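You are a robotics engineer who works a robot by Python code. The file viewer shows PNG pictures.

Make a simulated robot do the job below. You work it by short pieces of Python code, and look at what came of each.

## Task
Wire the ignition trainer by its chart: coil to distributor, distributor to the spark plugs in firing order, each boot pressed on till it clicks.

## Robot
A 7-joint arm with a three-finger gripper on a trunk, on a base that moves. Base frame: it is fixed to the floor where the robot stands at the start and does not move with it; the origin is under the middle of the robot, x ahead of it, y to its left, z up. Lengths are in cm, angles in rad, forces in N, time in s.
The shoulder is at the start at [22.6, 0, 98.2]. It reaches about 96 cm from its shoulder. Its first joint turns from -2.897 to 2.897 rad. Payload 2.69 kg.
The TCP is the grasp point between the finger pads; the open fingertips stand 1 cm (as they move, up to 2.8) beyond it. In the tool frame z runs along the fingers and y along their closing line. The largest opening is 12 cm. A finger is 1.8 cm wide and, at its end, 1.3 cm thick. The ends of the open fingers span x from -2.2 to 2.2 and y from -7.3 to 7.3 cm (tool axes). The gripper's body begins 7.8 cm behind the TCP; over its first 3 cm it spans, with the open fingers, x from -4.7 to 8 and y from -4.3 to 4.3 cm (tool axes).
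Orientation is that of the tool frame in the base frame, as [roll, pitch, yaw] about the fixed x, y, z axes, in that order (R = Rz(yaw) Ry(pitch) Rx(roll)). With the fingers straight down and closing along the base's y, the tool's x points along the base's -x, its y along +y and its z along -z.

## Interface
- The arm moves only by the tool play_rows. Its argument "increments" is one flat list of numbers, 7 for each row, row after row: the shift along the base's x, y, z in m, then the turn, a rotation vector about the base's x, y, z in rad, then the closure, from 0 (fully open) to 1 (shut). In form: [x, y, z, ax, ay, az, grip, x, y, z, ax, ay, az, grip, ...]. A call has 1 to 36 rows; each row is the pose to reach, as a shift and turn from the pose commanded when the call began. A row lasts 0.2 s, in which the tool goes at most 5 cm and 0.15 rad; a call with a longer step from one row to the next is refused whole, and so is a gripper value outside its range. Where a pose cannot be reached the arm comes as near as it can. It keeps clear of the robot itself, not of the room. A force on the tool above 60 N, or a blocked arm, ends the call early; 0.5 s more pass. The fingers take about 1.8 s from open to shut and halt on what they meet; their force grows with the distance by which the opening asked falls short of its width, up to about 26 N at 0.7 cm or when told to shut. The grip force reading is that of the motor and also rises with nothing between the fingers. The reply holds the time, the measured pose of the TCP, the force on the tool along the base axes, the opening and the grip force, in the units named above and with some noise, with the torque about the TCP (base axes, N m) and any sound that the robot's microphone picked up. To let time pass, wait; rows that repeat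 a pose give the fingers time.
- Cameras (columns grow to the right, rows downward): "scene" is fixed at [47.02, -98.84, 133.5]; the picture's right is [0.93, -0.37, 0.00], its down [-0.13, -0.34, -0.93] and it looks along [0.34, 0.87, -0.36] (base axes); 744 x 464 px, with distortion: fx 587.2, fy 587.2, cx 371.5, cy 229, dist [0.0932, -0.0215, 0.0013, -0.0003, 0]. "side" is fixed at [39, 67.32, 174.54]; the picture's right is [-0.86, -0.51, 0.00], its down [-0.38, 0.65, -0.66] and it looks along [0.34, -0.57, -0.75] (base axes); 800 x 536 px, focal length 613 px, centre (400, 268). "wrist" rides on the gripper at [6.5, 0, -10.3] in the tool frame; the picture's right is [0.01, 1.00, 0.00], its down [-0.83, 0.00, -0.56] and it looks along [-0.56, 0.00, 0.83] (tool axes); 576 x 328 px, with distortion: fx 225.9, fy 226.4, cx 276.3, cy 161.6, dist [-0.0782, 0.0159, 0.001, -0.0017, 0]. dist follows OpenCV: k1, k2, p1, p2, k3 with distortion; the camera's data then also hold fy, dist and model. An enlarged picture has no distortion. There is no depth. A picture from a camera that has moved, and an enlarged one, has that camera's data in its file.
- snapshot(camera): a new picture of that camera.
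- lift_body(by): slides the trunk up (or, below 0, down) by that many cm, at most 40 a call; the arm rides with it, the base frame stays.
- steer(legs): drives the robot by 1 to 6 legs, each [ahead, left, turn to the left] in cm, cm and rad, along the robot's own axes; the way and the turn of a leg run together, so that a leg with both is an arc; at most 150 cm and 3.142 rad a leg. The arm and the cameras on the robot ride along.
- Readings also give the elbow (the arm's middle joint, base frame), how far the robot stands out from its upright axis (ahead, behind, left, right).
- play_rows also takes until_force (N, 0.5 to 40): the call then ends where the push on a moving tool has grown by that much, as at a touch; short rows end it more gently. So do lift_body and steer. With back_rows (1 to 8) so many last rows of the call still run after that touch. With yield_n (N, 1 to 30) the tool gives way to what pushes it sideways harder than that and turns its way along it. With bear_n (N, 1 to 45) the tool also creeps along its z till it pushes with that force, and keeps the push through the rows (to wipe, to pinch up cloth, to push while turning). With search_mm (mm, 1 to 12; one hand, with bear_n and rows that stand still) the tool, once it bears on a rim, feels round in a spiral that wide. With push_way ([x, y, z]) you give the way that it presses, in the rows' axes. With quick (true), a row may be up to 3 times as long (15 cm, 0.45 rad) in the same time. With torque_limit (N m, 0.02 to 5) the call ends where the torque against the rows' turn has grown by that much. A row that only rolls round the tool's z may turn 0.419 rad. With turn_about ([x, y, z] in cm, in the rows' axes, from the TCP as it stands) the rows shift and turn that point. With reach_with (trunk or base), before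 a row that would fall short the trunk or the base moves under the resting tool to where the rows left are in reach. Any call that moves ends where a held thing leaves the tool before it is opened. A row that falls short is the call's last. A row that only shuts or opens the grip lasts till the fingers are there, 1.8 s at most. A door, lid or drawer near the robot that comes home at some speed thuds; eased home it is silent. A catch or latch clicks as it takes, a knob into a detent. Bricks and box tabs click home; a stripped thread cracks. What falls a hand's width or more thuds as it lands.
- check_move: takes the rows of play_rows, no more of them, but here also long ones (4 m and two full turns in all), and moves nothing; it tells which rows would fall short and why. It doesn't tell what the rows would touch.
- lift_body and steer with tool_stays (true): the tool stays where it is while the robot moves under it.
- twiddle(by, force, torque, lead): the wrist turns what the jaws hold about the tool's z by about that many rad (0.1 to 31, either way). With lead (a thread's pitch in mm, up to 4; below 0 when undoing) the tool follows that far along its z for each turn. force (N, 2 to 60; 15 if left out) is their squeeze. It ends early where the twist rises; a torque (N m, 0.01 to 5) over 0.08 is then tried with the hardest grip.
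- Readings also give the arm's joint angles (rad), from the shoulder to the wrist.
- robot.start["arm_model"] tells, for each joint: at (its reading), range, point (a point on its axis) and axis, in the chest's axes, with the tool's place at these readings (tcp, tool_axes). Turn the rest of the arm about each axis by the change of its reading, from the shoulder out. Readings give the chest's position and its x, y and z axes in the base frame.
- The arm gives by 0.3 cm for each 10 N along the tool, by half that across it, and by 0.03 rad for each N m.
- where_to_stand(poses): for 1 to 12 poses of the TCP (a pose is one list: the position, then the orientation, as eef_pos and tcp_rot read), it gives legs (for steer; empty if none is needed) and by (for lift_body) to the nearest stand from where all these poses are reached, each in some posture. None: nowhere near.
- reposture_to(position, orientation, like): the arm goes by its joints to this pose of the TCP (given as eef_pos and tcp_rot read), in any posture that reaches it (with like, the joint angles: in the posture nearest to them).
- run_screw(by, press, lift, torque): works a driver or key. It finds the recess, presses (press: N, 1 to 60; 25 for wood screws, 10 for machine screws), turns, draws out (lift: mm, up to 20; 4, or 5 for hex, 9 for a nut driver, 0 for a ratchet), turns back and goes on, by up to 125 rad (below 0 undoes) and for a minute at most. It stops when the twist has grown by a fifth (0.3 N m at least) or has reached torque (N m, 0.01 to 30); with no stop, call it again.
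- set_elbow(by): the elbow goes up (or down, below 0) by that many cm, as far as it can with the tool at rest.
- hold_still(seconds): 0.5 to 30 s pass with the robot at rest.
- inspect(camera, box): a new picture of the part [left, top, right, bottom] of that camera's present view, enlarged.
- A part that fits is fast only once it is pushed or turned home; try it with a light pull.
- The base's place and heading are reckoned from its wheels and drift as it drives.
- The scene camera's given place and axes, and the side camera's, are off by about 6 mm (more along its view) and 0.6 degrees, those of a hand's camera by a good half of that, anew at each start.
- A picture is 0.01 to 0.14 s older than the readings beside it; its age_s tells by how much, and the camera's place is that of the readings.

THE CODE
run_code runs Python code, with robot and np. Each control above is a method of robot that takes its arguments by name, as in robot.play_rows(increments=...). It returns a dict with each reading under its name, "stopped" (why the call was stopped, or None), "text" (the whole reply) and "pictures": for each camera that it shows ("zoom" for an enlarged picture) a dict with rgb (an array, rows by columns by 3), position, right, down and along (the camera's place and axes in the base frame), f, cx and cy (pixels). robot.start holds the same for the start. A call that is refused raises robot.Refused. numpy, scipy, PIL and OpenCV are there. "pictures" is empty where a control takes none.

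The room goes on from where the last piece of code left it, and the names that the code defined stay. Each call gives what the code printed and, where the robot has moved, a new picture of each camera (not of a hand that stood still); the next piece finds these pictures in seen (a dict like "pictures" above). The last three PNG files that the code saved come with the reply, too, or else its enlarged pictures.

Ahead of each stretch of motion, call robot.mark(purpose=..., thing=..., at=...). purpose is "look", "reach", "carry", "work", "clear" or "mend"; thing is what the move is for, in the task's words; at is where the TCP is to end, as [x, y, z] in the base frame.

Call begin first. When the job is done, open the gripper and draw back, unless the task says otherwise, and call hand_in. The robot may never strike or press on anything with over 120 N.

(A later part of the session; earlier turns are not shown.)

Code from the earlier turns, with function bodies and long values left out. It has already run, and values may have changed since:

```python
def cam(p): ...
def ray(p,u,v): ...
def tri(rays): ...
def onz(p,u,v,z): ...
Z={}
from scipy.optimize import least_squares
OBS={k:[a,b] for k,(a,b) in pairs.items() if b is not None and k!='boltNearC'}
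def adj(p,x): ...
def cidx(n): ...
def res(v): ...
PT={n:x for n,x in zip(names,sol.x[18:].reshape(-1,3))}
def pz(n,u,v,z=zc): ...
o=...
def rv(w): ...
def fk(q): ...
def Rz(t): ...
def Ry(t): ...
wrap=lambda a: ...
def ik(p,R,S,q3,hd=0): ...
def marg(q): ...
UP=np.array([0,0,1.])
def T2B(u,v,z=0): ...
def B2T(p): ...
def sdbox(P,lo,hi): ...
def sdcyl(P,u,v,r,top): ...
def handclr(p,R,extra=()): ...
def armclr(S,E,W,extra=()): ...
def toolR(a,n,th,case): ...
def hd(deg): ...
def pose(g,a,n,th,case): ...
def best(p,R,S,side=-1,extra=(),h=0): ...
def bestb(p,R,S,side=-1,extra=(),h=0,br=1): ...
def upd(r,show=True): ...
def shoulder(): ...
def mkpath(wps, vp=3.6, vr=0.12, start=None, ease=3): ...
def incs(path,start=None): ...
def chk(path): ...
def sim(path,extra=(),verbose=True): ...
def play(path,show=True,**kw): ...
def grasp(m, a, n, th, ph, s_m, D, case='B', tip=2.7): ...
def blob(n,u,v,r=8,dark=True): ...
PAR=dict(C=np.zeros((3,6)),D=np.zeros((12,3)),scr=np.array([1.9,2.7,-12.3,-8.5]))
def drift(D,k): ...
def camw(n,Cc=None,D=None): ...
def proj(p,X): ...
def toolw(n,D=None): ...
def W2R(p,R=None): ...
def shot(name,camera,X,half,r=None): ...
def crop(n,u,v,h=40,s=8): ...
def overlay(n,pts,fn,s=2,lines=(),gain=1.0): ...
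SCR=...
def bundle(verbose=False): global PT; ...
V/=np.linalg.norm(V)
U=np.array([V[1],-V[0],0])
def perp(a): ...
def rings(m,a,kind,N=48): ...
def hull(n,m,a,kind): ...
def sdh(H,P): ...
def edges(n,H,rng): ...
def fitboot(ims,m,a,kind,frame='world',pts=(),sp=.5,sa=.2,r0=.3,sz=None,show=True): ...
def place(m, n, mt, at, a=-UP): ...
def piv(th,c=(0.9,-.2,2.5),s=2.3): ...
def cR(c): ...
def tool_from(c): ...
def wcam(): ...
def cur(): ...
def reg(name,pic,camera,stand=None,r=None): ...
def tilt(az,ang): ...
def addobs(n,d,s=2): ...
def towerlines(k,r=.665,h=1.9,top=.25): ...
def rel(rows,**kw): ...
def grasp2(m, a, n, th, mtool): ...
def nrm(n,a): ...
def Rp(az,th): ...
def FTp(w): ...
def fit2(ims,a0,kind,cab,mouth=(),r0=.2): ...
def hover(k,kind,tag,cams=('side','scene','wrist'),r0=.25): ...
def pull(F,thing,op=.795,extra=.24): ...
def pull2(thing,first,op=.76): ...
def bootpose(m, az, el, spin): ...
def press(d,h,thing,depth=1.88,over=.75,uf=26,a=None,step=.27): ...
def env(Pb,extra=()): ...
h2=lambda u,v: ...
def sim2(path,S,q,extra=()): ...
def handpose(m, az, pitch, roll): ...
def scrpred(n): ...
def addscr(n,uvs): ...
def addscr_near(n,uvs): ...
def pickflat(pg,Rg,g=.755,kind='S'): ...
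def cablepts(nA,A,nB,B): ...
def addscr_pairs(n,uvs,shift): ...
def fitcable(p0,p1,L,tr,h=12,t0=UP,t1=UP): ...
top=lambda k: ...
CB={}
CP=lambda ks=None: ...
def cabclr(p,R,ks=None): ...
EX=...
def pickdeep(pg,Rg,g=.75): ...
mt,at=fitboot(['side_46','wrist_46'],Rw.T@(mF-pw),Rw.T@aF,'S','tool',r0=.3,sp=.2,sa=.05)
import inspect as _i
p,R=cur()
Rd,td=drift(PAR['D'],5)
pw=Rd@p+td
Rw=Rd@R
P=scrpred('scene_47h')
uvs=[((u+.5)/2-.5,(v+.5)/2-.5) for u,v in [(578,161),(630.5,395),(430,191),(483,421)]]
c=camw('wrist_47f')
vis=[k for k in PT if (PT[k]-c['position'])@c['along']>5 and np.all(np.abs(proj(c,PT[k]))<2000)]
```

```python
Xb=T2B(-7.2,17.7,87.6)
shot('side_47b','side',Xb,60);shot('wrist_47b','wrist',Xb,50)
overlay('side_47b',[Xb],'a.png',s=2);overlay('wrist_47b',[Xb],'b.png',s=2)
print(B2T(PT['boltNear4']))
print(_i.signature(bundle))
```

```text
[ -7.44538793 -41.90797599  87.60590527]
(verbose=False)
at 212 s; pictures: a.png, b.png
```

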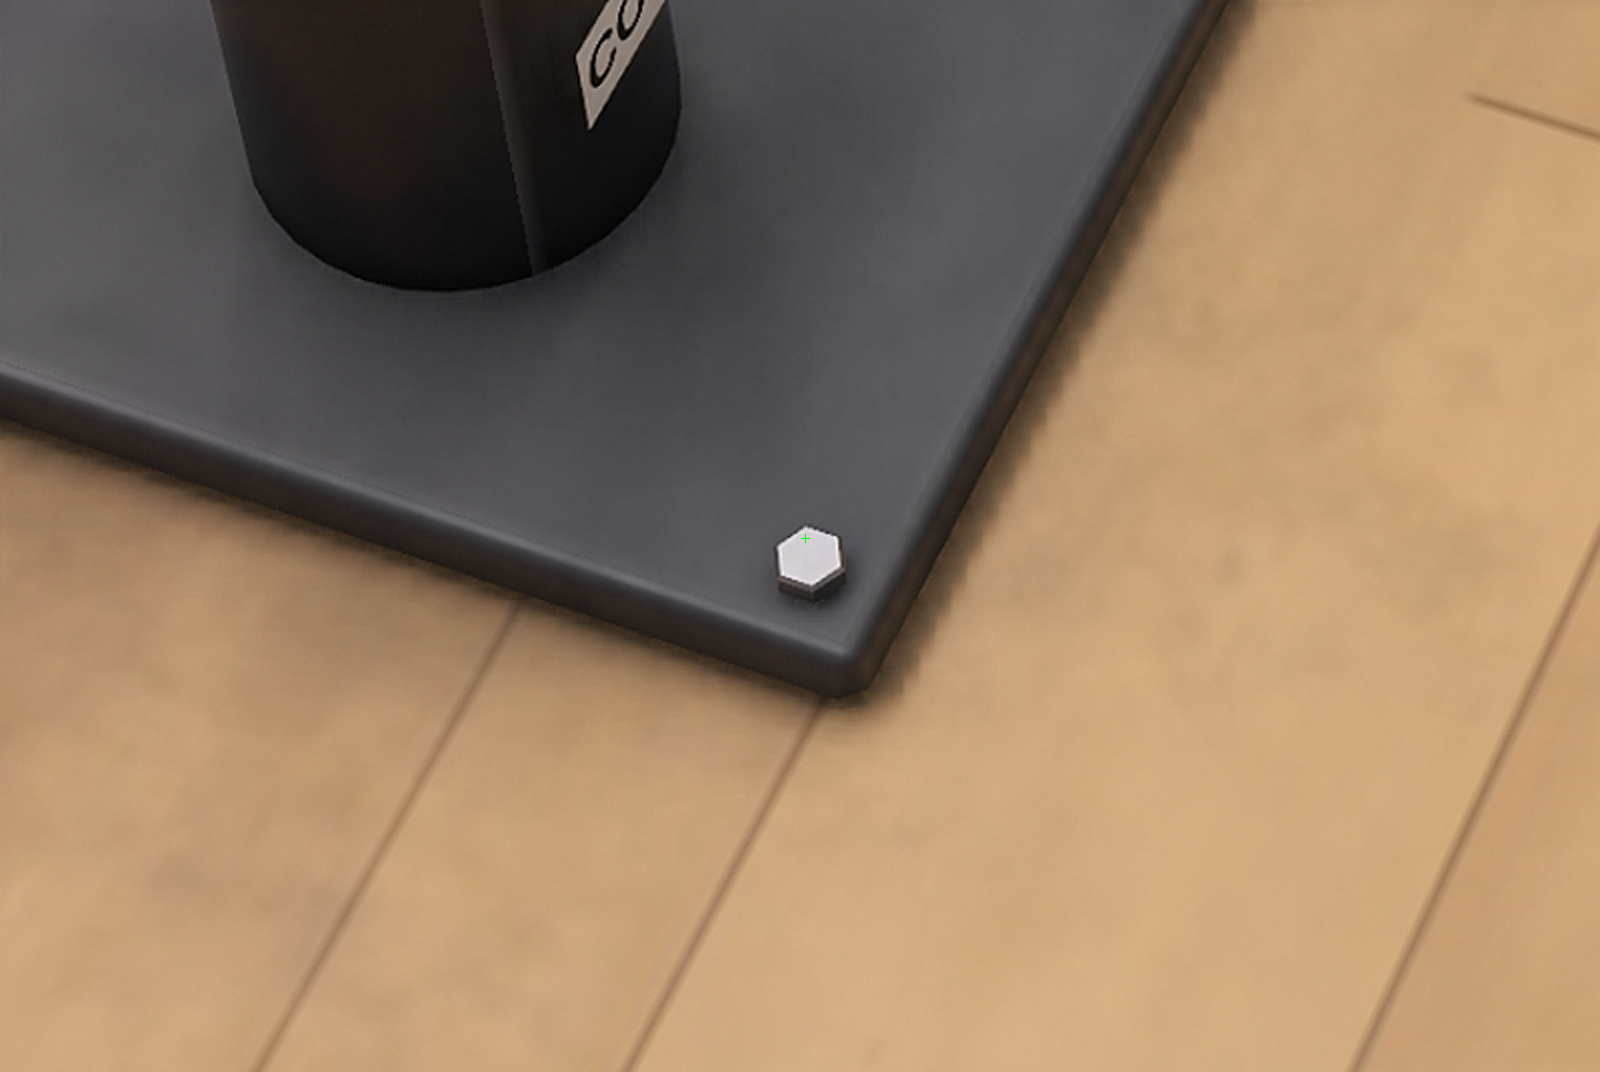

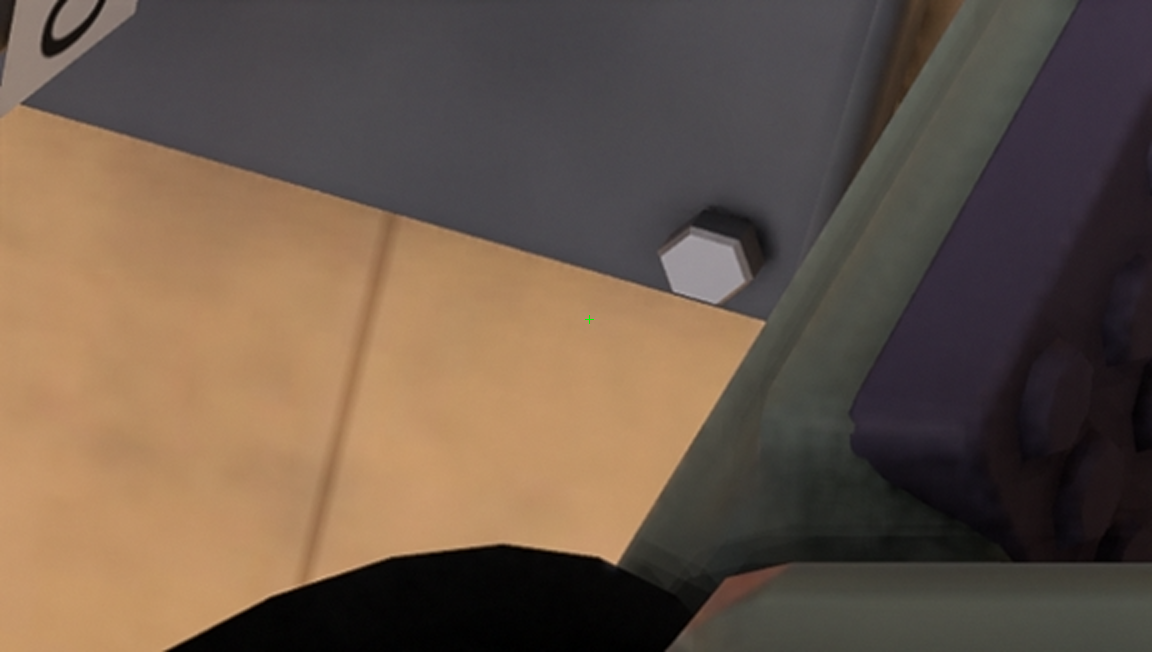

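```python
Xb=pz(camw('side_47b'),(810+.5)/2-.5,(556+.5)/2-.5,87.6) if len(_i.signature(pz).parameters)==4 else None
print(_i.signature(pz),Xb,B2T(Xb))
D=PAR['D'].copy()
def res(x):
    D[5]=x;r=[]
    r+=list((proj(camw('wrist_47b',D=D),Xb)-np.array([(703.5)/2-.5,(266.5)/2-.5]))*np.linalg.norm(Xb-camw('wrist_47b')['position'])/Z['wrist_47b']['f']/.08)
    pw,Rw=toolw('scene_47h',D);sc=PAR['scr']
    for n,(a,sy,b),u,v in SCR[-4:]:
        r+=list((proj(camw(n),pw+Rw@np.array([a*sc[0],sy*sc[1],sc[2+b]]))-np.array([u,v]))*110/Z[n]['f']/.08)
    r+=[(x[2]-.0017)/.005]
    return np.array(r)
o=least_squares(res,PAR['D'][5].copy());print(o.x,o.fun.round(2))
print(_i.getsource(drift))
```

```text
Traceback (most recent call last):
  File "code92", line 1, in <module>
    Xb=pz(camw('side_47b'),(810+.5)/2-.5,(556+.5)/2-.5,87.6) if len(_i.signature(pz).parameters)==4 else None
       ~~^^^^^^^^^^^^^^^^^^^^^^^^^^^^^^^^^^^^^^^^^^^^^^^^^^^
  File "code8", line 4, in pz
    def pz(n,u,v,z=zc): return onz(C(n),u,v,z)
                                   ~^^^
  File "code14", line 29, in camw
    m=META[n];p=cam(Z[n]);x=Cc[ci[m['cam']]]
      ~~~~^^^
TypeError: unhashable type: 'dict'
at 212 s; pictures: none, as the robot has not moved
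```

```python
Xb=pz('side_47b',(810+.5)/2-.5,(556+.5)/2-.5,87.6)
print(Xb,B2T(Xb))
D=PAR['D'].copy()
def res(x):
    D[5]=x;r=[]
    r+=list((proj(camw('wrist_47b',D=D),Xb)-np.array([(703.5)/2-.5,(266.5)/2-.5]))*np.linalg.norm(Xb-camw('wrist_47b')['position'])/Z['wrist_47b']['f']/.08)
    pw,Rw=toolw('scene_47h',D);sc=PAR['scr']
    for n,(a,sy,b),u,v in SCR[-4:]:
        r+=list((proj(camw(n),pw+Rw@np.array([a*sc[0],sy*sc[1],sc[2+b]]))-np.array([u,v]))*110/Z[n]['f']/.08)
    r+=[(x[2]-.0017)/.005]
    return np.array(r)
o=least_squares(res,PAR['D'][5].copy());print(o.x,o.fun.round(2))
```

```text
[77.43675069 24.5900225  87.6       ] [-7.37808563 17.93519739 87.6       ]
[1.15566539 1.88590993 0.00899444] [ 0.93  0.51 -0.24  0.38 -0.31  0.32 -0.26  0.34 -0.45  0.15  1.46]
at 212 s; pictures: none, as the robot has not moved
```

```python
PAR['D'][5]=o.x
shot('wrist_47c','wrist',PT['Tb']+np.array([0,-1,0.]),80)
t=np.linspace(0,2*np.pi,40)
circ=lambda X,r:X+r*np.c_[np.cos(t),np.sin(t),0*t]
L=[]
for k in('T1','Tb','Tm'):L+=rings(PT[k]-UP*1.87,-UP,'S')
L+=[circ(T2B(0,0,94.1),4.9)]
overlay('wrist_47c',[],'a.png',s=2,lines=L,gain=1.4)
W=[(T2B(-13,1,101),tilt(-72,38),-72),(T2B(-6,-.5,111.5),tilt(-82,20),-88),(T2B(2,-.5,113),tilt(-92,12),-104),(T2B(6.3,1.5,107),tilt(-98,5),-116),(T2B(4.2,3,100),tilt(-98,1),-119),(PT['Tc']+UP*.9,-UP,-119)]
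wps=[(*place(m,hd(n),mt,at,a),1) for m,a,n in W]
path=mkpath(wps);Q=sim(path,EX);print(Q[::4].round(2));print(chk(path))
Rd,td=drift(PAR['D'],5)
print([cabclr(Rd@p+td,Rd@R,['red','1','3']) for p,R,g in path])
print([handclr(Rd@p+td,Rd@R,EX) for p,R,g in path][-10:])
p,R=cur();print(B2T(Rd@(p+R@mt)+td), (Rd@R@at)@np.array([U,V,UP]).T)
for k in CB: print(k,B2T(CP([k]))[::6].round(1).tolist())
```

```text
17 rows; margin (0.1, 9) hand (np.float64(2.6), 'coil', 16) arm (np.float64(9.6), 'chart', 14) max dq 0.15 q end [ 1.53  1.84 -1.57  1.48 -2.23  1.83  1.7 ]
[[ 1.98  1.74 -1.32  1.31 -1.6   1.61  0.37]
 [ 1.87  1.95 -1.32  1.12 -1.5   1.63  0.44]
 [ 1.64  2.06 -1.37  1.13 -1.82  1.64  0.96]
 [ 1.4   1.98 -1.57  1.22 -2.08  1.81  1.53]
 [ 1.53  1.84 -1.57  1.48 -2.23  1.83  1.7 ]]
['every row is in reach']
[5.7, 6.0, 7.0, 7.4, 6.4, 5.9, 5.8, 5.2, 3.9, 3.8, 2.7, 2.9, 2.3, 1.9, 1.7, 1.3, 1.1]
[(np.float64(18.5), 'dist'), (np.float64(19.0), 'dist'), (np.float64(19.0), 'dist'), (np.float64(15.9), 'chart'), (np.float64(12.1), 'chart'), (np.float64(9.5), 'chart'), (np.float64(7.2), 'coil'), (np.float64(4.3), 'coil'), (np.float64(3.1), 'coil'), (np.float64(2.8), 'coil')]
[-14.50587112   1.83686026  93.37159582] [-0.23741981  0.5706679  -0.78611067]
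red [[0.0, 0.0, 98.8], [0.1, 0.2, 100.8], [0.2, 0.5, 102.8], [0.4, 0.9, 104.8], [0.5, 1.4, 106.9], [0.6, 2.2, 108.7], [0.5, 3.7, 110.1], [0.4, 5.5, 111.0], [0.3, 7.5, 111.1], [0.3, 9.3, 110.4], [0.4, 10.8, 109.0], [0.4, 11.8, 107.3], [0.4, 12.5, 105.3], [0.3, 12.8, 103.3], [0.1, 12.9, 101.3]]
1 [[-2.4, -2.4, 97.4], [-2.4, -2.8, 99.6], [-2.7, -3.8, 101.8], [-3.7, -5.1, 103.9], [-5.0, -6.4, 105.8], [-5.6, -7.1, 107.6], [-4.8, -7.2, 109.1], [-3.1, -7.4, 110.1], [-1.8, -9.1, 110.4], [-1.2, -11.9, 109.8], [-1.2, -14.8, 108.4], [-1.8, -16.7, 106.4], [-2.1, -17.3, 104.4], [-1.5, -16.3, 102.9], [-0.5, -14.6, 101.6]]
3 [[-2.4, 2.4, 97.4], [-2.2, 2.0, 100.3], [-1.9, 0.8, 102.9], [-1.7, -1.0, 105.2], [-1.5, -3.4, 107.0], [-1.3, -6.0, 108.4], [-1.1, -8.8, 109.4], [-0.8, -11.6, 110.1], [-0.4, -14.6, 110.4], [-0.2, -17.6, 110.4], [-0.0, -20.5, 110.1], [-0.0, -23.4, 109.3], [-0.1, -25.9, 107.8], [-0.1, -27.7, 105.6], [-0.0, -28.7, 102.7]]
4 [[-0.0, -36.5, 100.2], [-0.1, -35.8, 103.5], [-0.6, -34.0, 106.2], [-1.5, -31.3, 107.8], [-2.9, -28.2, 108.0], [-4.3, -25.1, 107.3], [-5.6, -22.3, 105.9], [-6.7, -19.7, 104.2], [-7.8, -17.2, 102.2], [-9.0, -14.8, 100.1], [-10.1, -12.4, 98.0], [-11.2, -10.2, 95.7], [-12.4, -7.9, 93.6], [-13.9, -5.6, 91.6], [-15.7, -3.3, 89.9]]
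at 212 s; pictures: scene, wrist, side, a.png
```

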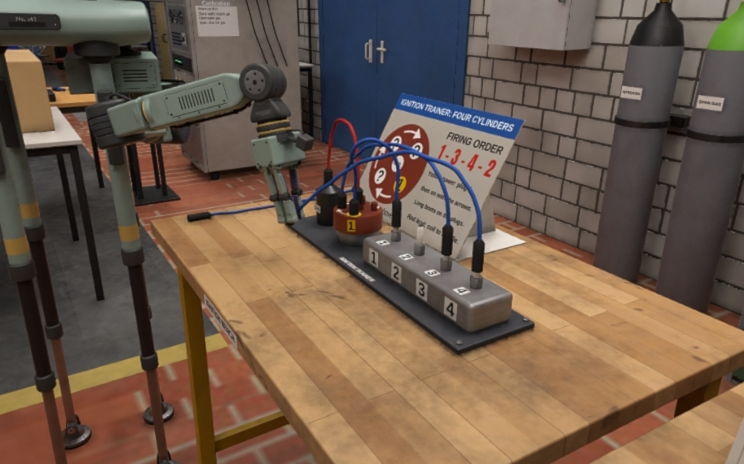

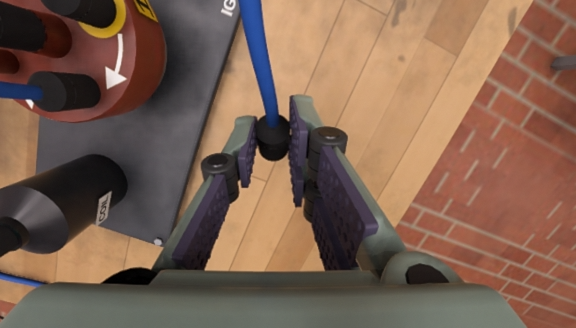

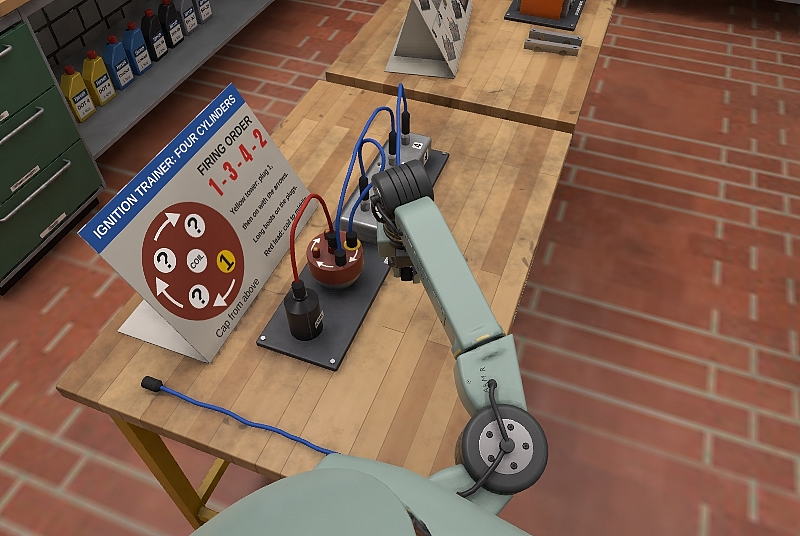

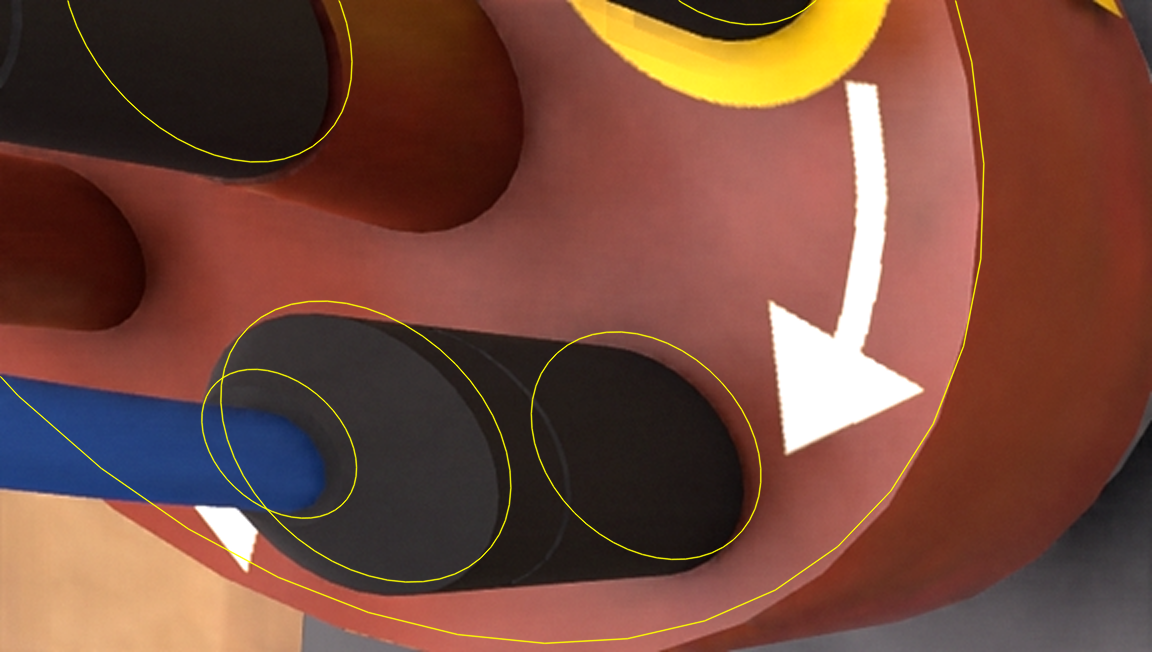

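```python
Xm=PT['Tb']-UP*.6;uvm=proj(camw('wrist_47c'),Xm)+np.array([-7,7.])
def res2(x):
    r=list(res(x));r+=list((proj(camw('wrist_47c',D=D),Xm)-uvm)*np.linalg.norm(Xm-camw('wrist_47c')['position'])/Z['wrist_47c']['f']/.06);return np.array(r)
o=least_squares(res2,PAR['D'][5].copy());print(o.x,o.fun.round(2));PAR['D'][5]=o.x
W=[(T2B(-13,1,101),tilt(-72,38),-72),(T2B(-6,-.5,111.5),tilt(-82,20),-88),(T2B(2,-.5,113),tilt(-92,12),-104),(T2B(6.3,1.5,107),tilt(-98,5),-116),(T2B(4.2,3,100),tilt(-98,1),-119),(PT['Tc']+UP*1.0,-UP,-119)]
wps=[(*place(m,hd(n),mt,at,a),1) for m,a,n in W]
path=mkpath(wps,vp=3.0,vr=.1);Q=sim(path,EX);print(chk(path))
robot.mark(purpose='carry',thing='short boot of the plug 4 lead to the third distributor tower',at=[float(x) for x in wps[-1][0]])
r=play(path+[path[-1]])
p,R=cur();print((p-wps[-1][0]).round(2))
```

```text
[1.09628982 1.75002601 0.00626325] [ 0.29  1.72 -0.58  0.67 -0.66  0.65 -0.53  0.6  -0.74  0.46  0.91  1.03
 -0.46]
20 rows; margin (0.07, 11) hand (np.float64(2.6), 'coil', 19) arm (np.float64(9.6), 'chart', 17) max dq 0.13 q end [ 1.53  1.88 -1.62  1.48 -2.17  1.79  1.73]
['every row is in reach']
{'clock': 216.3, 'stopped': None, 'eef_pos': [89.17, 10.55, 100.09], 'tcp_rot': [3.092, -0.933, -1.856], 'ft_force': [1.3, 0.2, -0.5], 'moment': [0.08, -0.02, -0.01], 'width': 2.01, 'finger_force': 25.5, 'joint angles': [1.538, 1.841, -1.566, 1.482, -2.22, 1.824, 1.689], 'elbow': [59.91, 33.36, 111.82]}
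  >> ["joints allow a turn about the tool's z of: [1.396, -1.047]"]
[0.05 0.07 0.03]
at 216 s; pictures: scene, wrist, side
```

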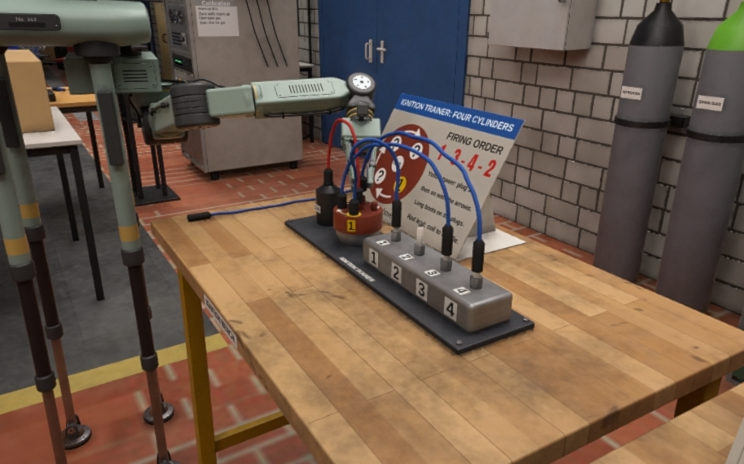

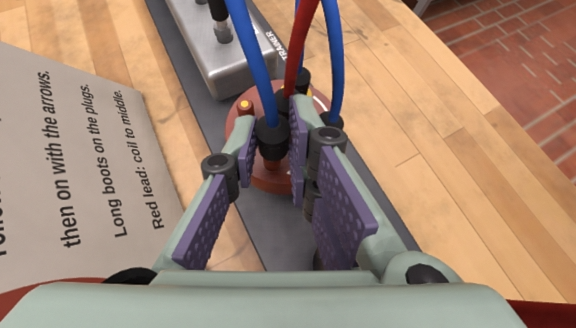

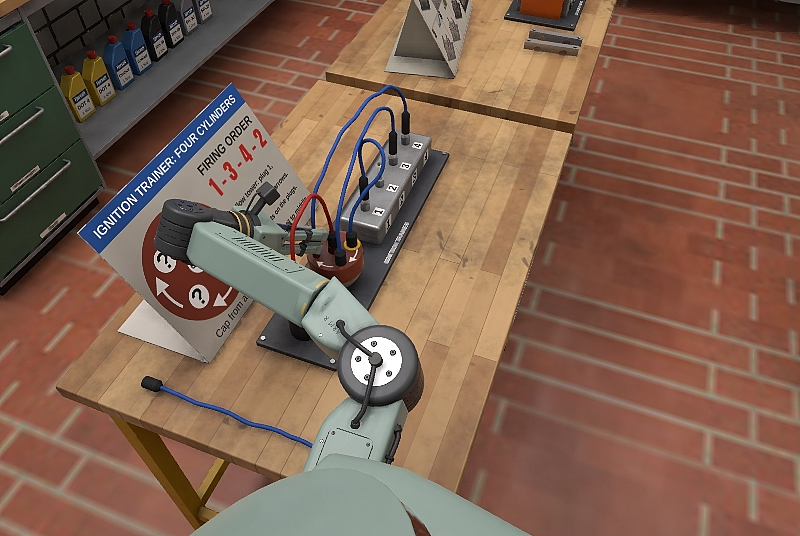

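```python
X=PT['Tc']+UP*1.2
for c_,h_ in(('side',66),('scene',62),('wrist',75)):shot(c_+'_48',c_,X,h_)
pw,Rw=toolw('side_48');m=pw+Rw@mt;a=Rw@at;print((m-PT['Tc']).round(2),a.round(3))
L=towerlines('Tc',.69)+towerlines('Td',.69)+rings(m,a,'S')
for c_,f_ in(('side','a.png'),('scene','b.png'),('wrist','c.png')):overlay(c_+'_48',[PT['Tc'],PT['Td']],f_,lines=L,gain=1.3)
```

```text
[0.06 0.09 1.03] [-0.     0.006 -1.   ]
at 216 s; pictures: a.png, b.png, c.png
```

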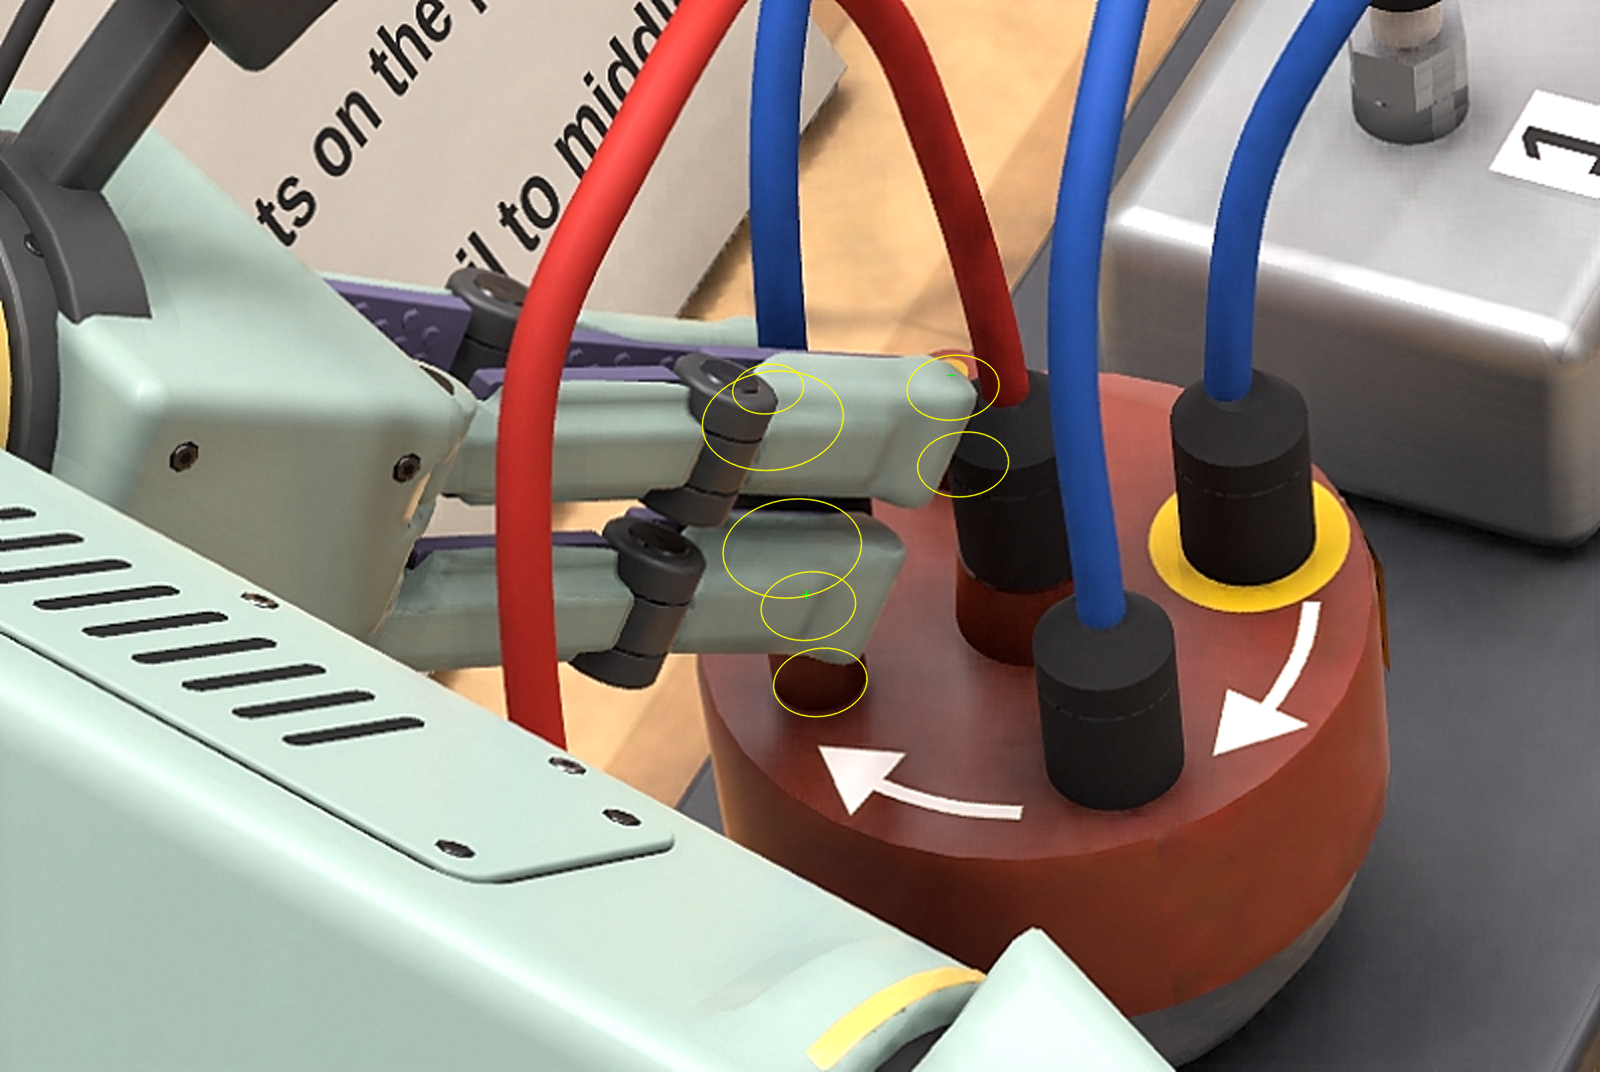

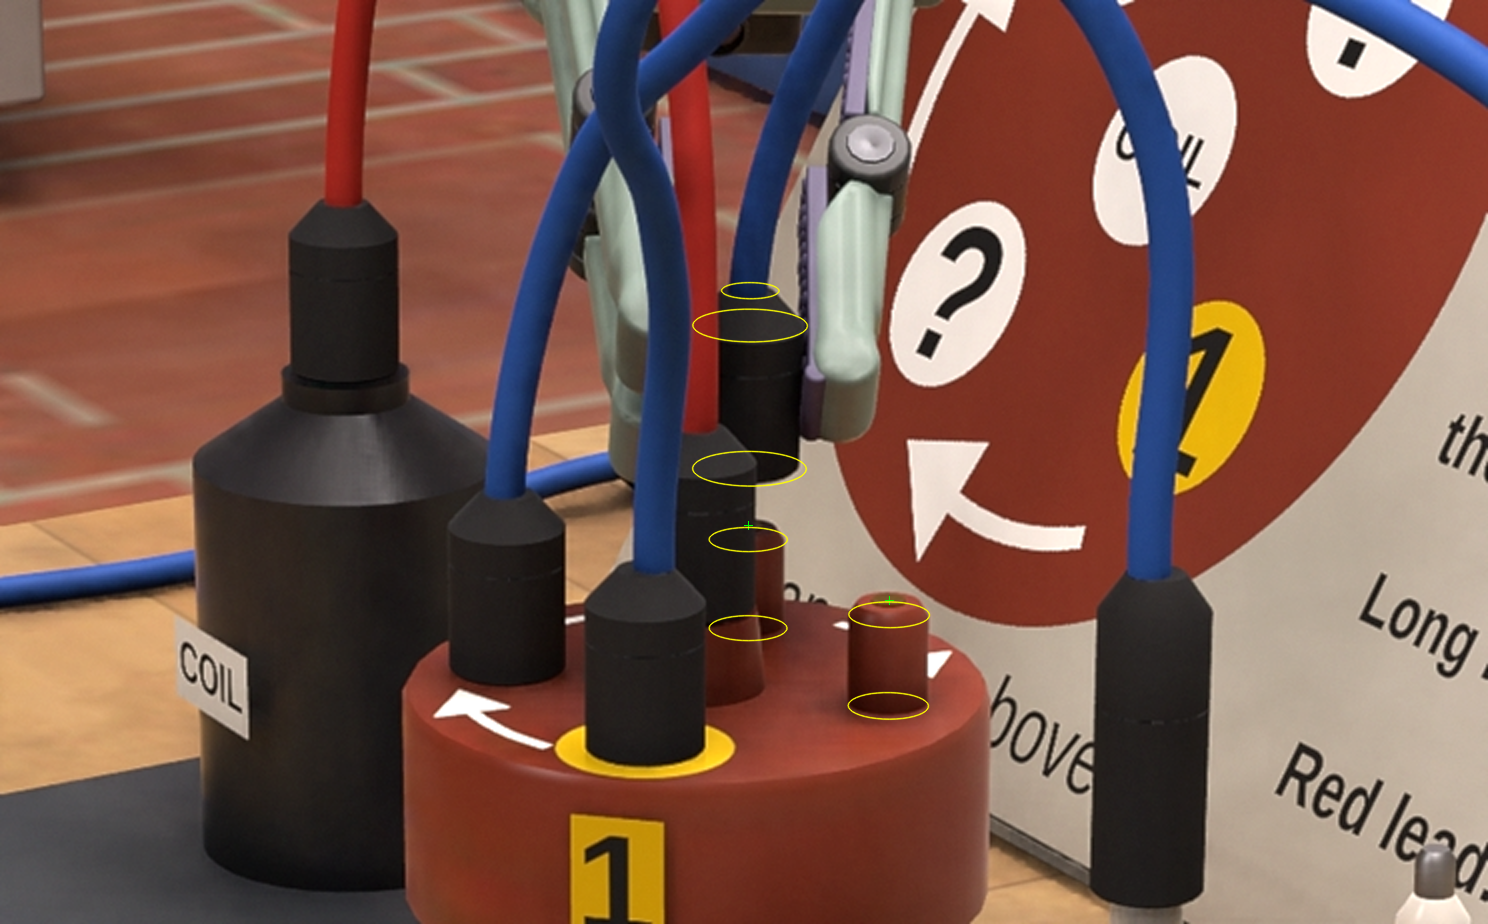

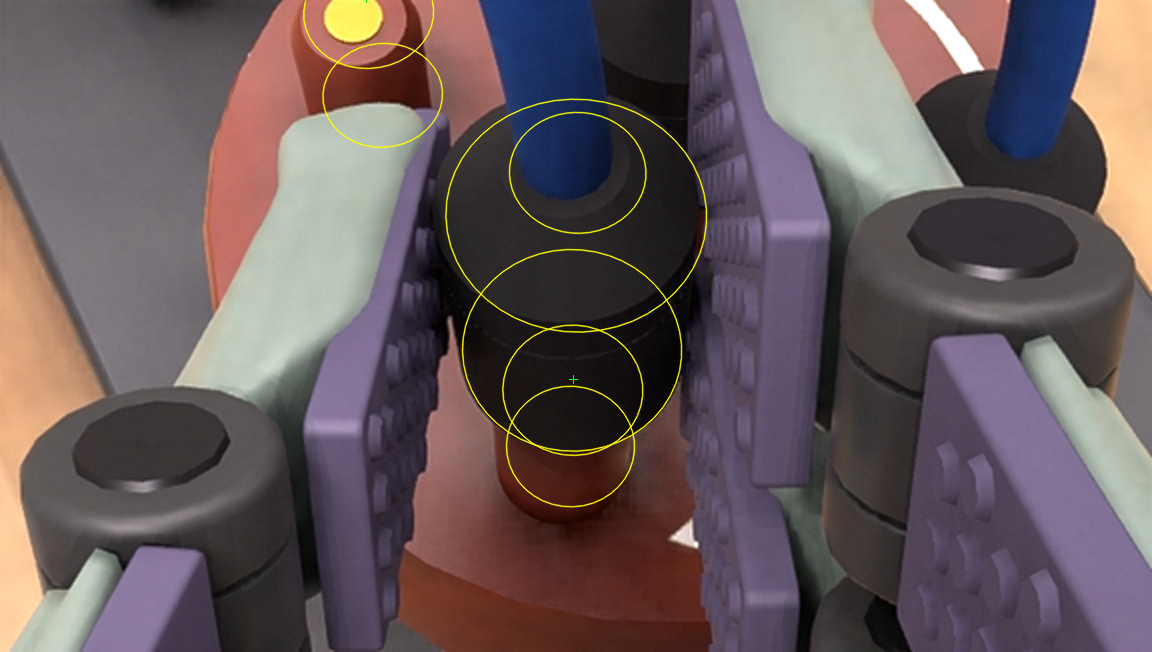

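```python
r=press([0.03,0.03,0],1.03,'short boot of the plug 4 lead onto the third tower',1.87,over=.9,uf=17)
print('snap' in r['text'])
```

```text
{'clock': 219.9, 'stopped': "stopped in row 16: the force on the tool changed by as much as was asked; the commanded pose now lies on the row's line, as far along as the tool got", 'eef_pos': [89.09, 10.6, 97.52], 'tcp_rot': [3.099, -0.951, -1.867], 'ft_force': [-2.6, 0.9, 2.9], 'moment': [-0.07, 0.12, -0.05], 'width': 2.01, 'finger_force': 25.8, 'joint angles': [1.534, 1.81, -1.6, 1.504, -2.255, 1.815, 1.737], 'elbow': [60.03, 33.25, 110.99]}
  >> ["joints allow a turn about the tool's z of: [1.396, -1.396]", "stopped in row 16: the force on the tool changed by as much as was asked; the commanded pose now lies on the row's line, as far along as the tool got"]
sank 2.57 of 2.9
False
at 220 s; pictures: scene, wrist, side
```

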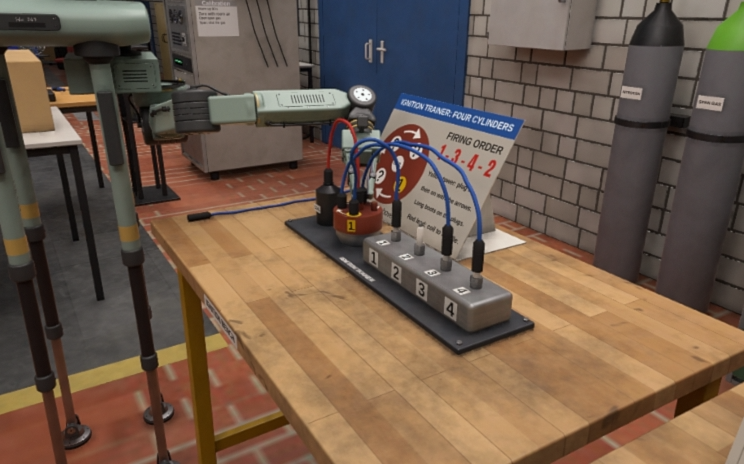

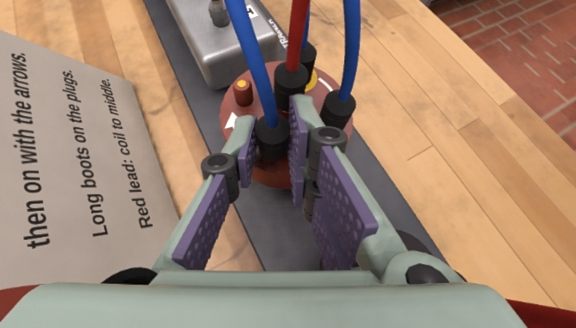

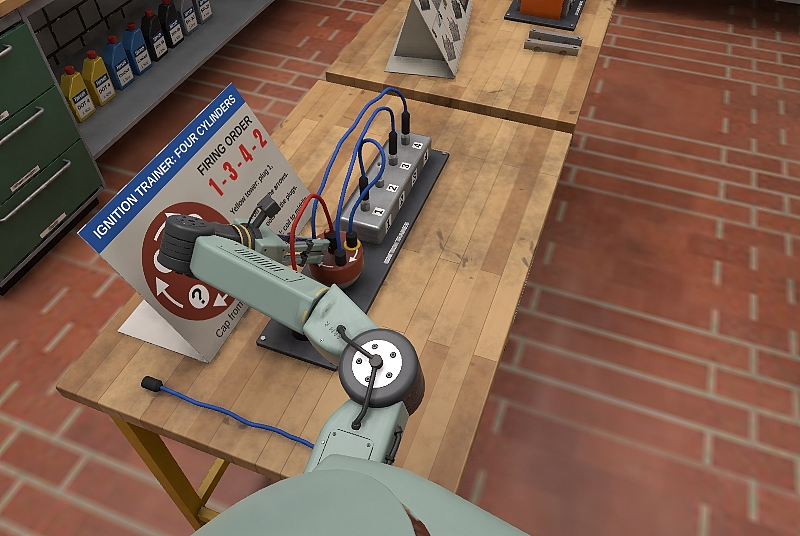

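```python
X=PT['Tc']
for c_,h_ in(('side',66),('scene',62),('wrist',75)):shot(c_+'_49',c_,X,h_)
pw,Rw=toolw('side_49');m=pw+Rw@mt;a=Rw@at;print((m-PT['Tc']).round(2),a.round(3))
L=rings(PT['Tc']-UP*1.55,-UP,'S')
for c_,f_ in(('side','a.png'),('scene','b.png'),('wrist','c.png')):overlay(c_+'_49',[],f_,lines=L,gain=1.3)
```

```text
[ 0.04  0.02 -1.54] [-0.002 -0.01  -1.   ]
at 220 s; pictures: a.png, b.png, c.png
```

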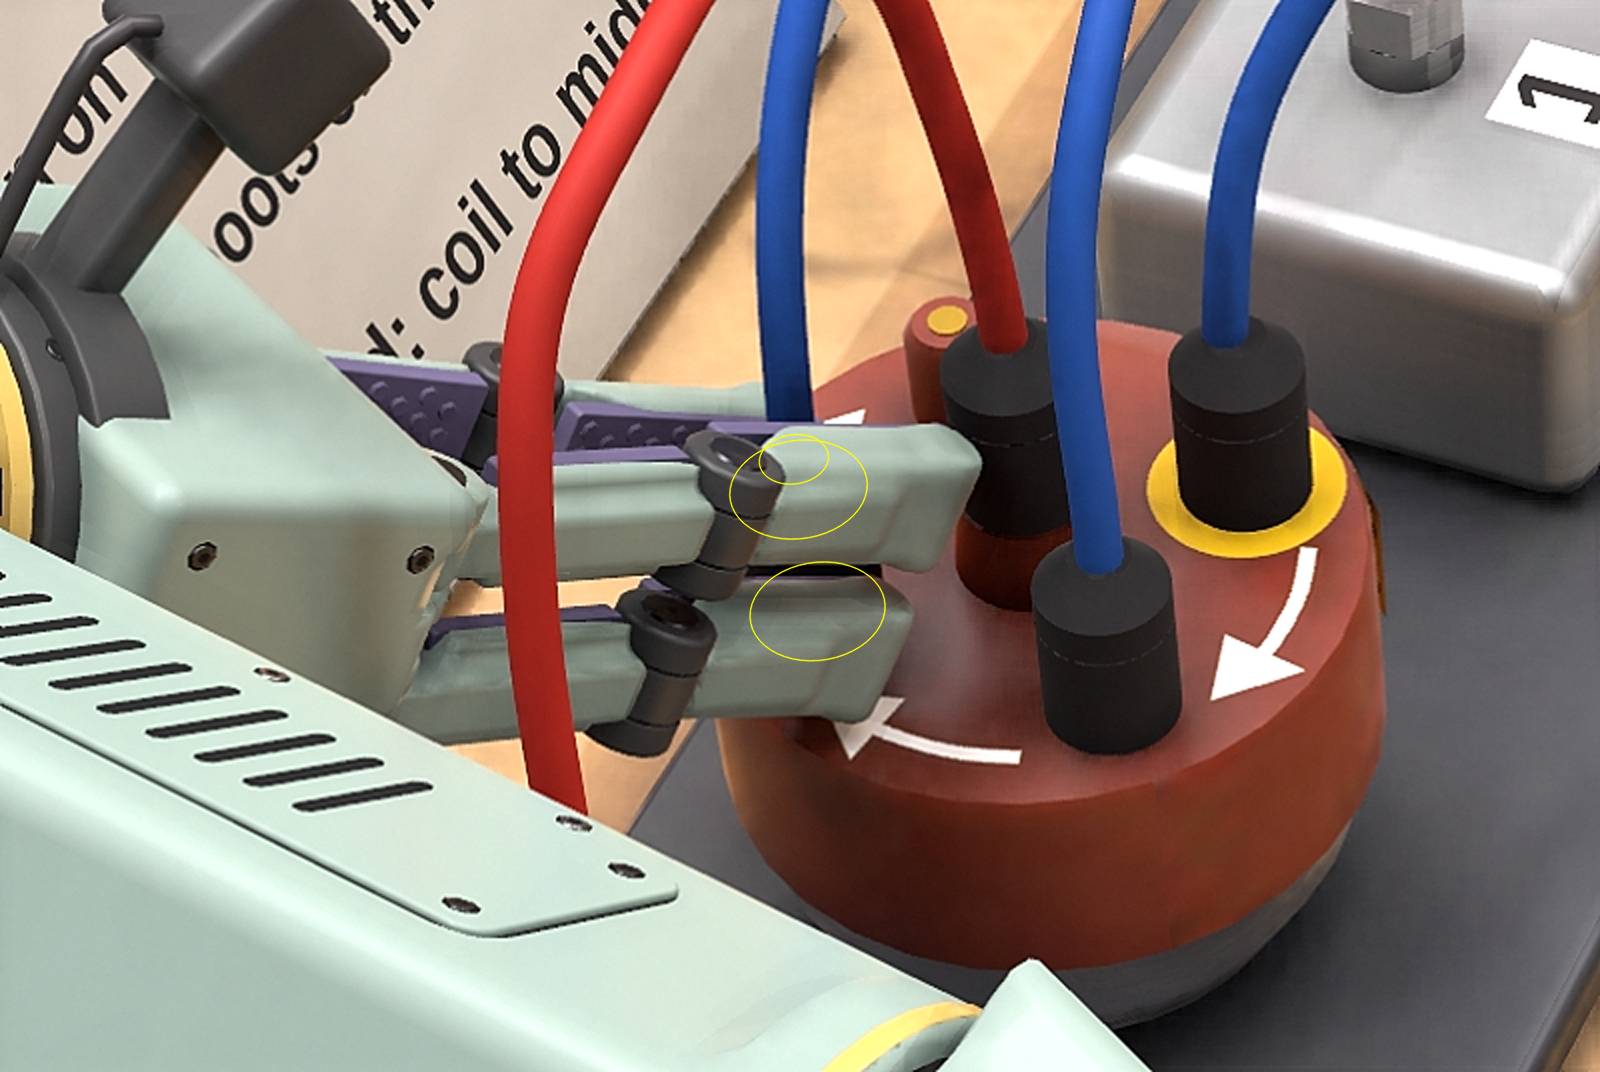

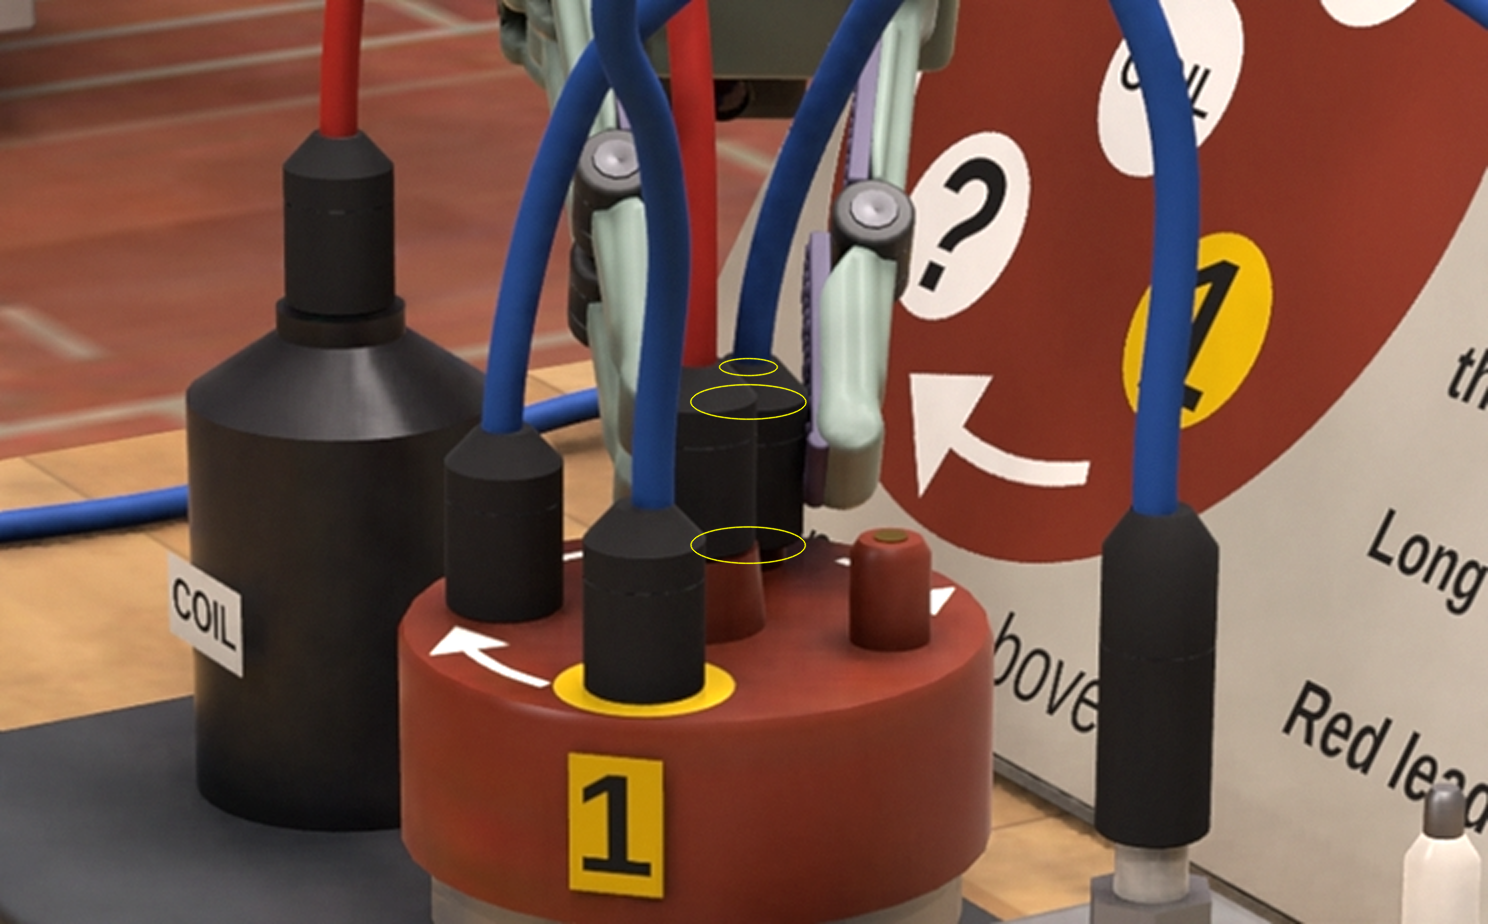

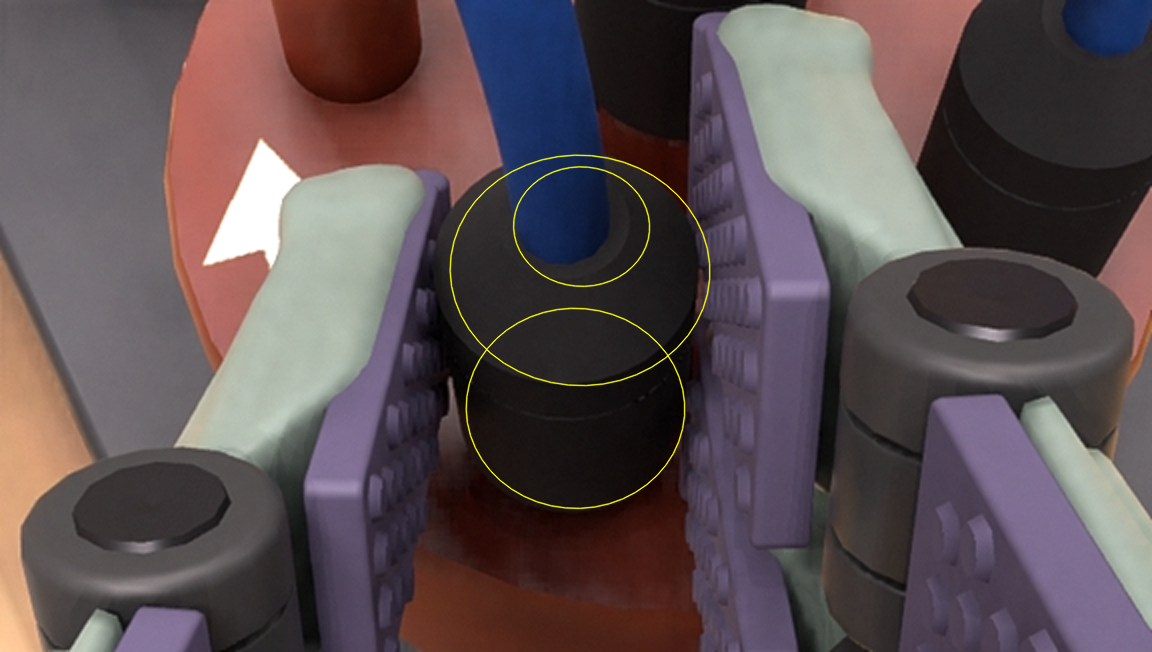

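```python
p,R=cur()
robot.mark(purpose='reach',thing='higher grip on the short boot of the plug 4 lead',at=[float(x) for x in p+UP*.65])
e=np.array([0.08,-0.02,0])
r=rel([(e+[0,0,.12],.805),(e+[0,0,.12],.805),(e+[0,0,.5],.805),(e+[0,0,.76],.805),(e+[0,0,.76],.805),(e+[0,0,.76],1),(e+[0,0,.76],1),(e+[0,0,.76],1)])
p,R=cur()
if r['width']>1.8:
    robot.mark(purpose='work',thing='press the short boot of the plug 4 lead home on the third tower',at=[float(x) for x in p-UP*.4])
    z0=r['eef_pos'][2]
    r=rel([((0,0,-k),1) for k in(.2,.4,.6,.8,1.0,1.2,1.4,1.4)],until_force=18)
    print('sank',z0-r['eef_pos'][2],'snap' in r['text'])
```

```text
{'clock': 222.1, 'stopped': None, 'eef_pos': [89.21, 10.68, 98.29], 'tcp_rot': [3.099, -0.942, -1.866], 'ft_force': [-2.7, 1.4, -0.5], 'moment': [0.05, 0.04, -0.05], 'width': 2.01, 'finger_force': 25.8, 'joint angles': [1.532, 1.819, -1.59, 1.494, -2.241, 1.819, 1.723], 'elbow': [59.71, 33.66, 111.15]}
  >> ['mean force: [-1.32, 0.71, 0.05]', "joints allow a turn about the tool's z of: [1.396, -1.396]"]
{'clock': 223.9, 'stopped': None, 'eef_pos': [89.18, 10.68, 97.81], 'tcp_rot': [3.11, -0.96, -1.88], 'ft_force': [-1.5, -1.6, 16.2], 'moment': [-0.31, 0.16, -0.06], 'width': 2.01, 'finger_force': 25.8, 'joint angles': [1.532, 1.81, -1.602, 1.506, -2.264, 1.817, 1.745], 'elbow': [59.82, 33.32, 110.65]}
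  >> ["joints allow a turn about the tool's z of: [1.396, -1.571]", 'heard: snap']
sank 0.480000000000004 True
at 224 s; pictures: scene, wrist, side
```

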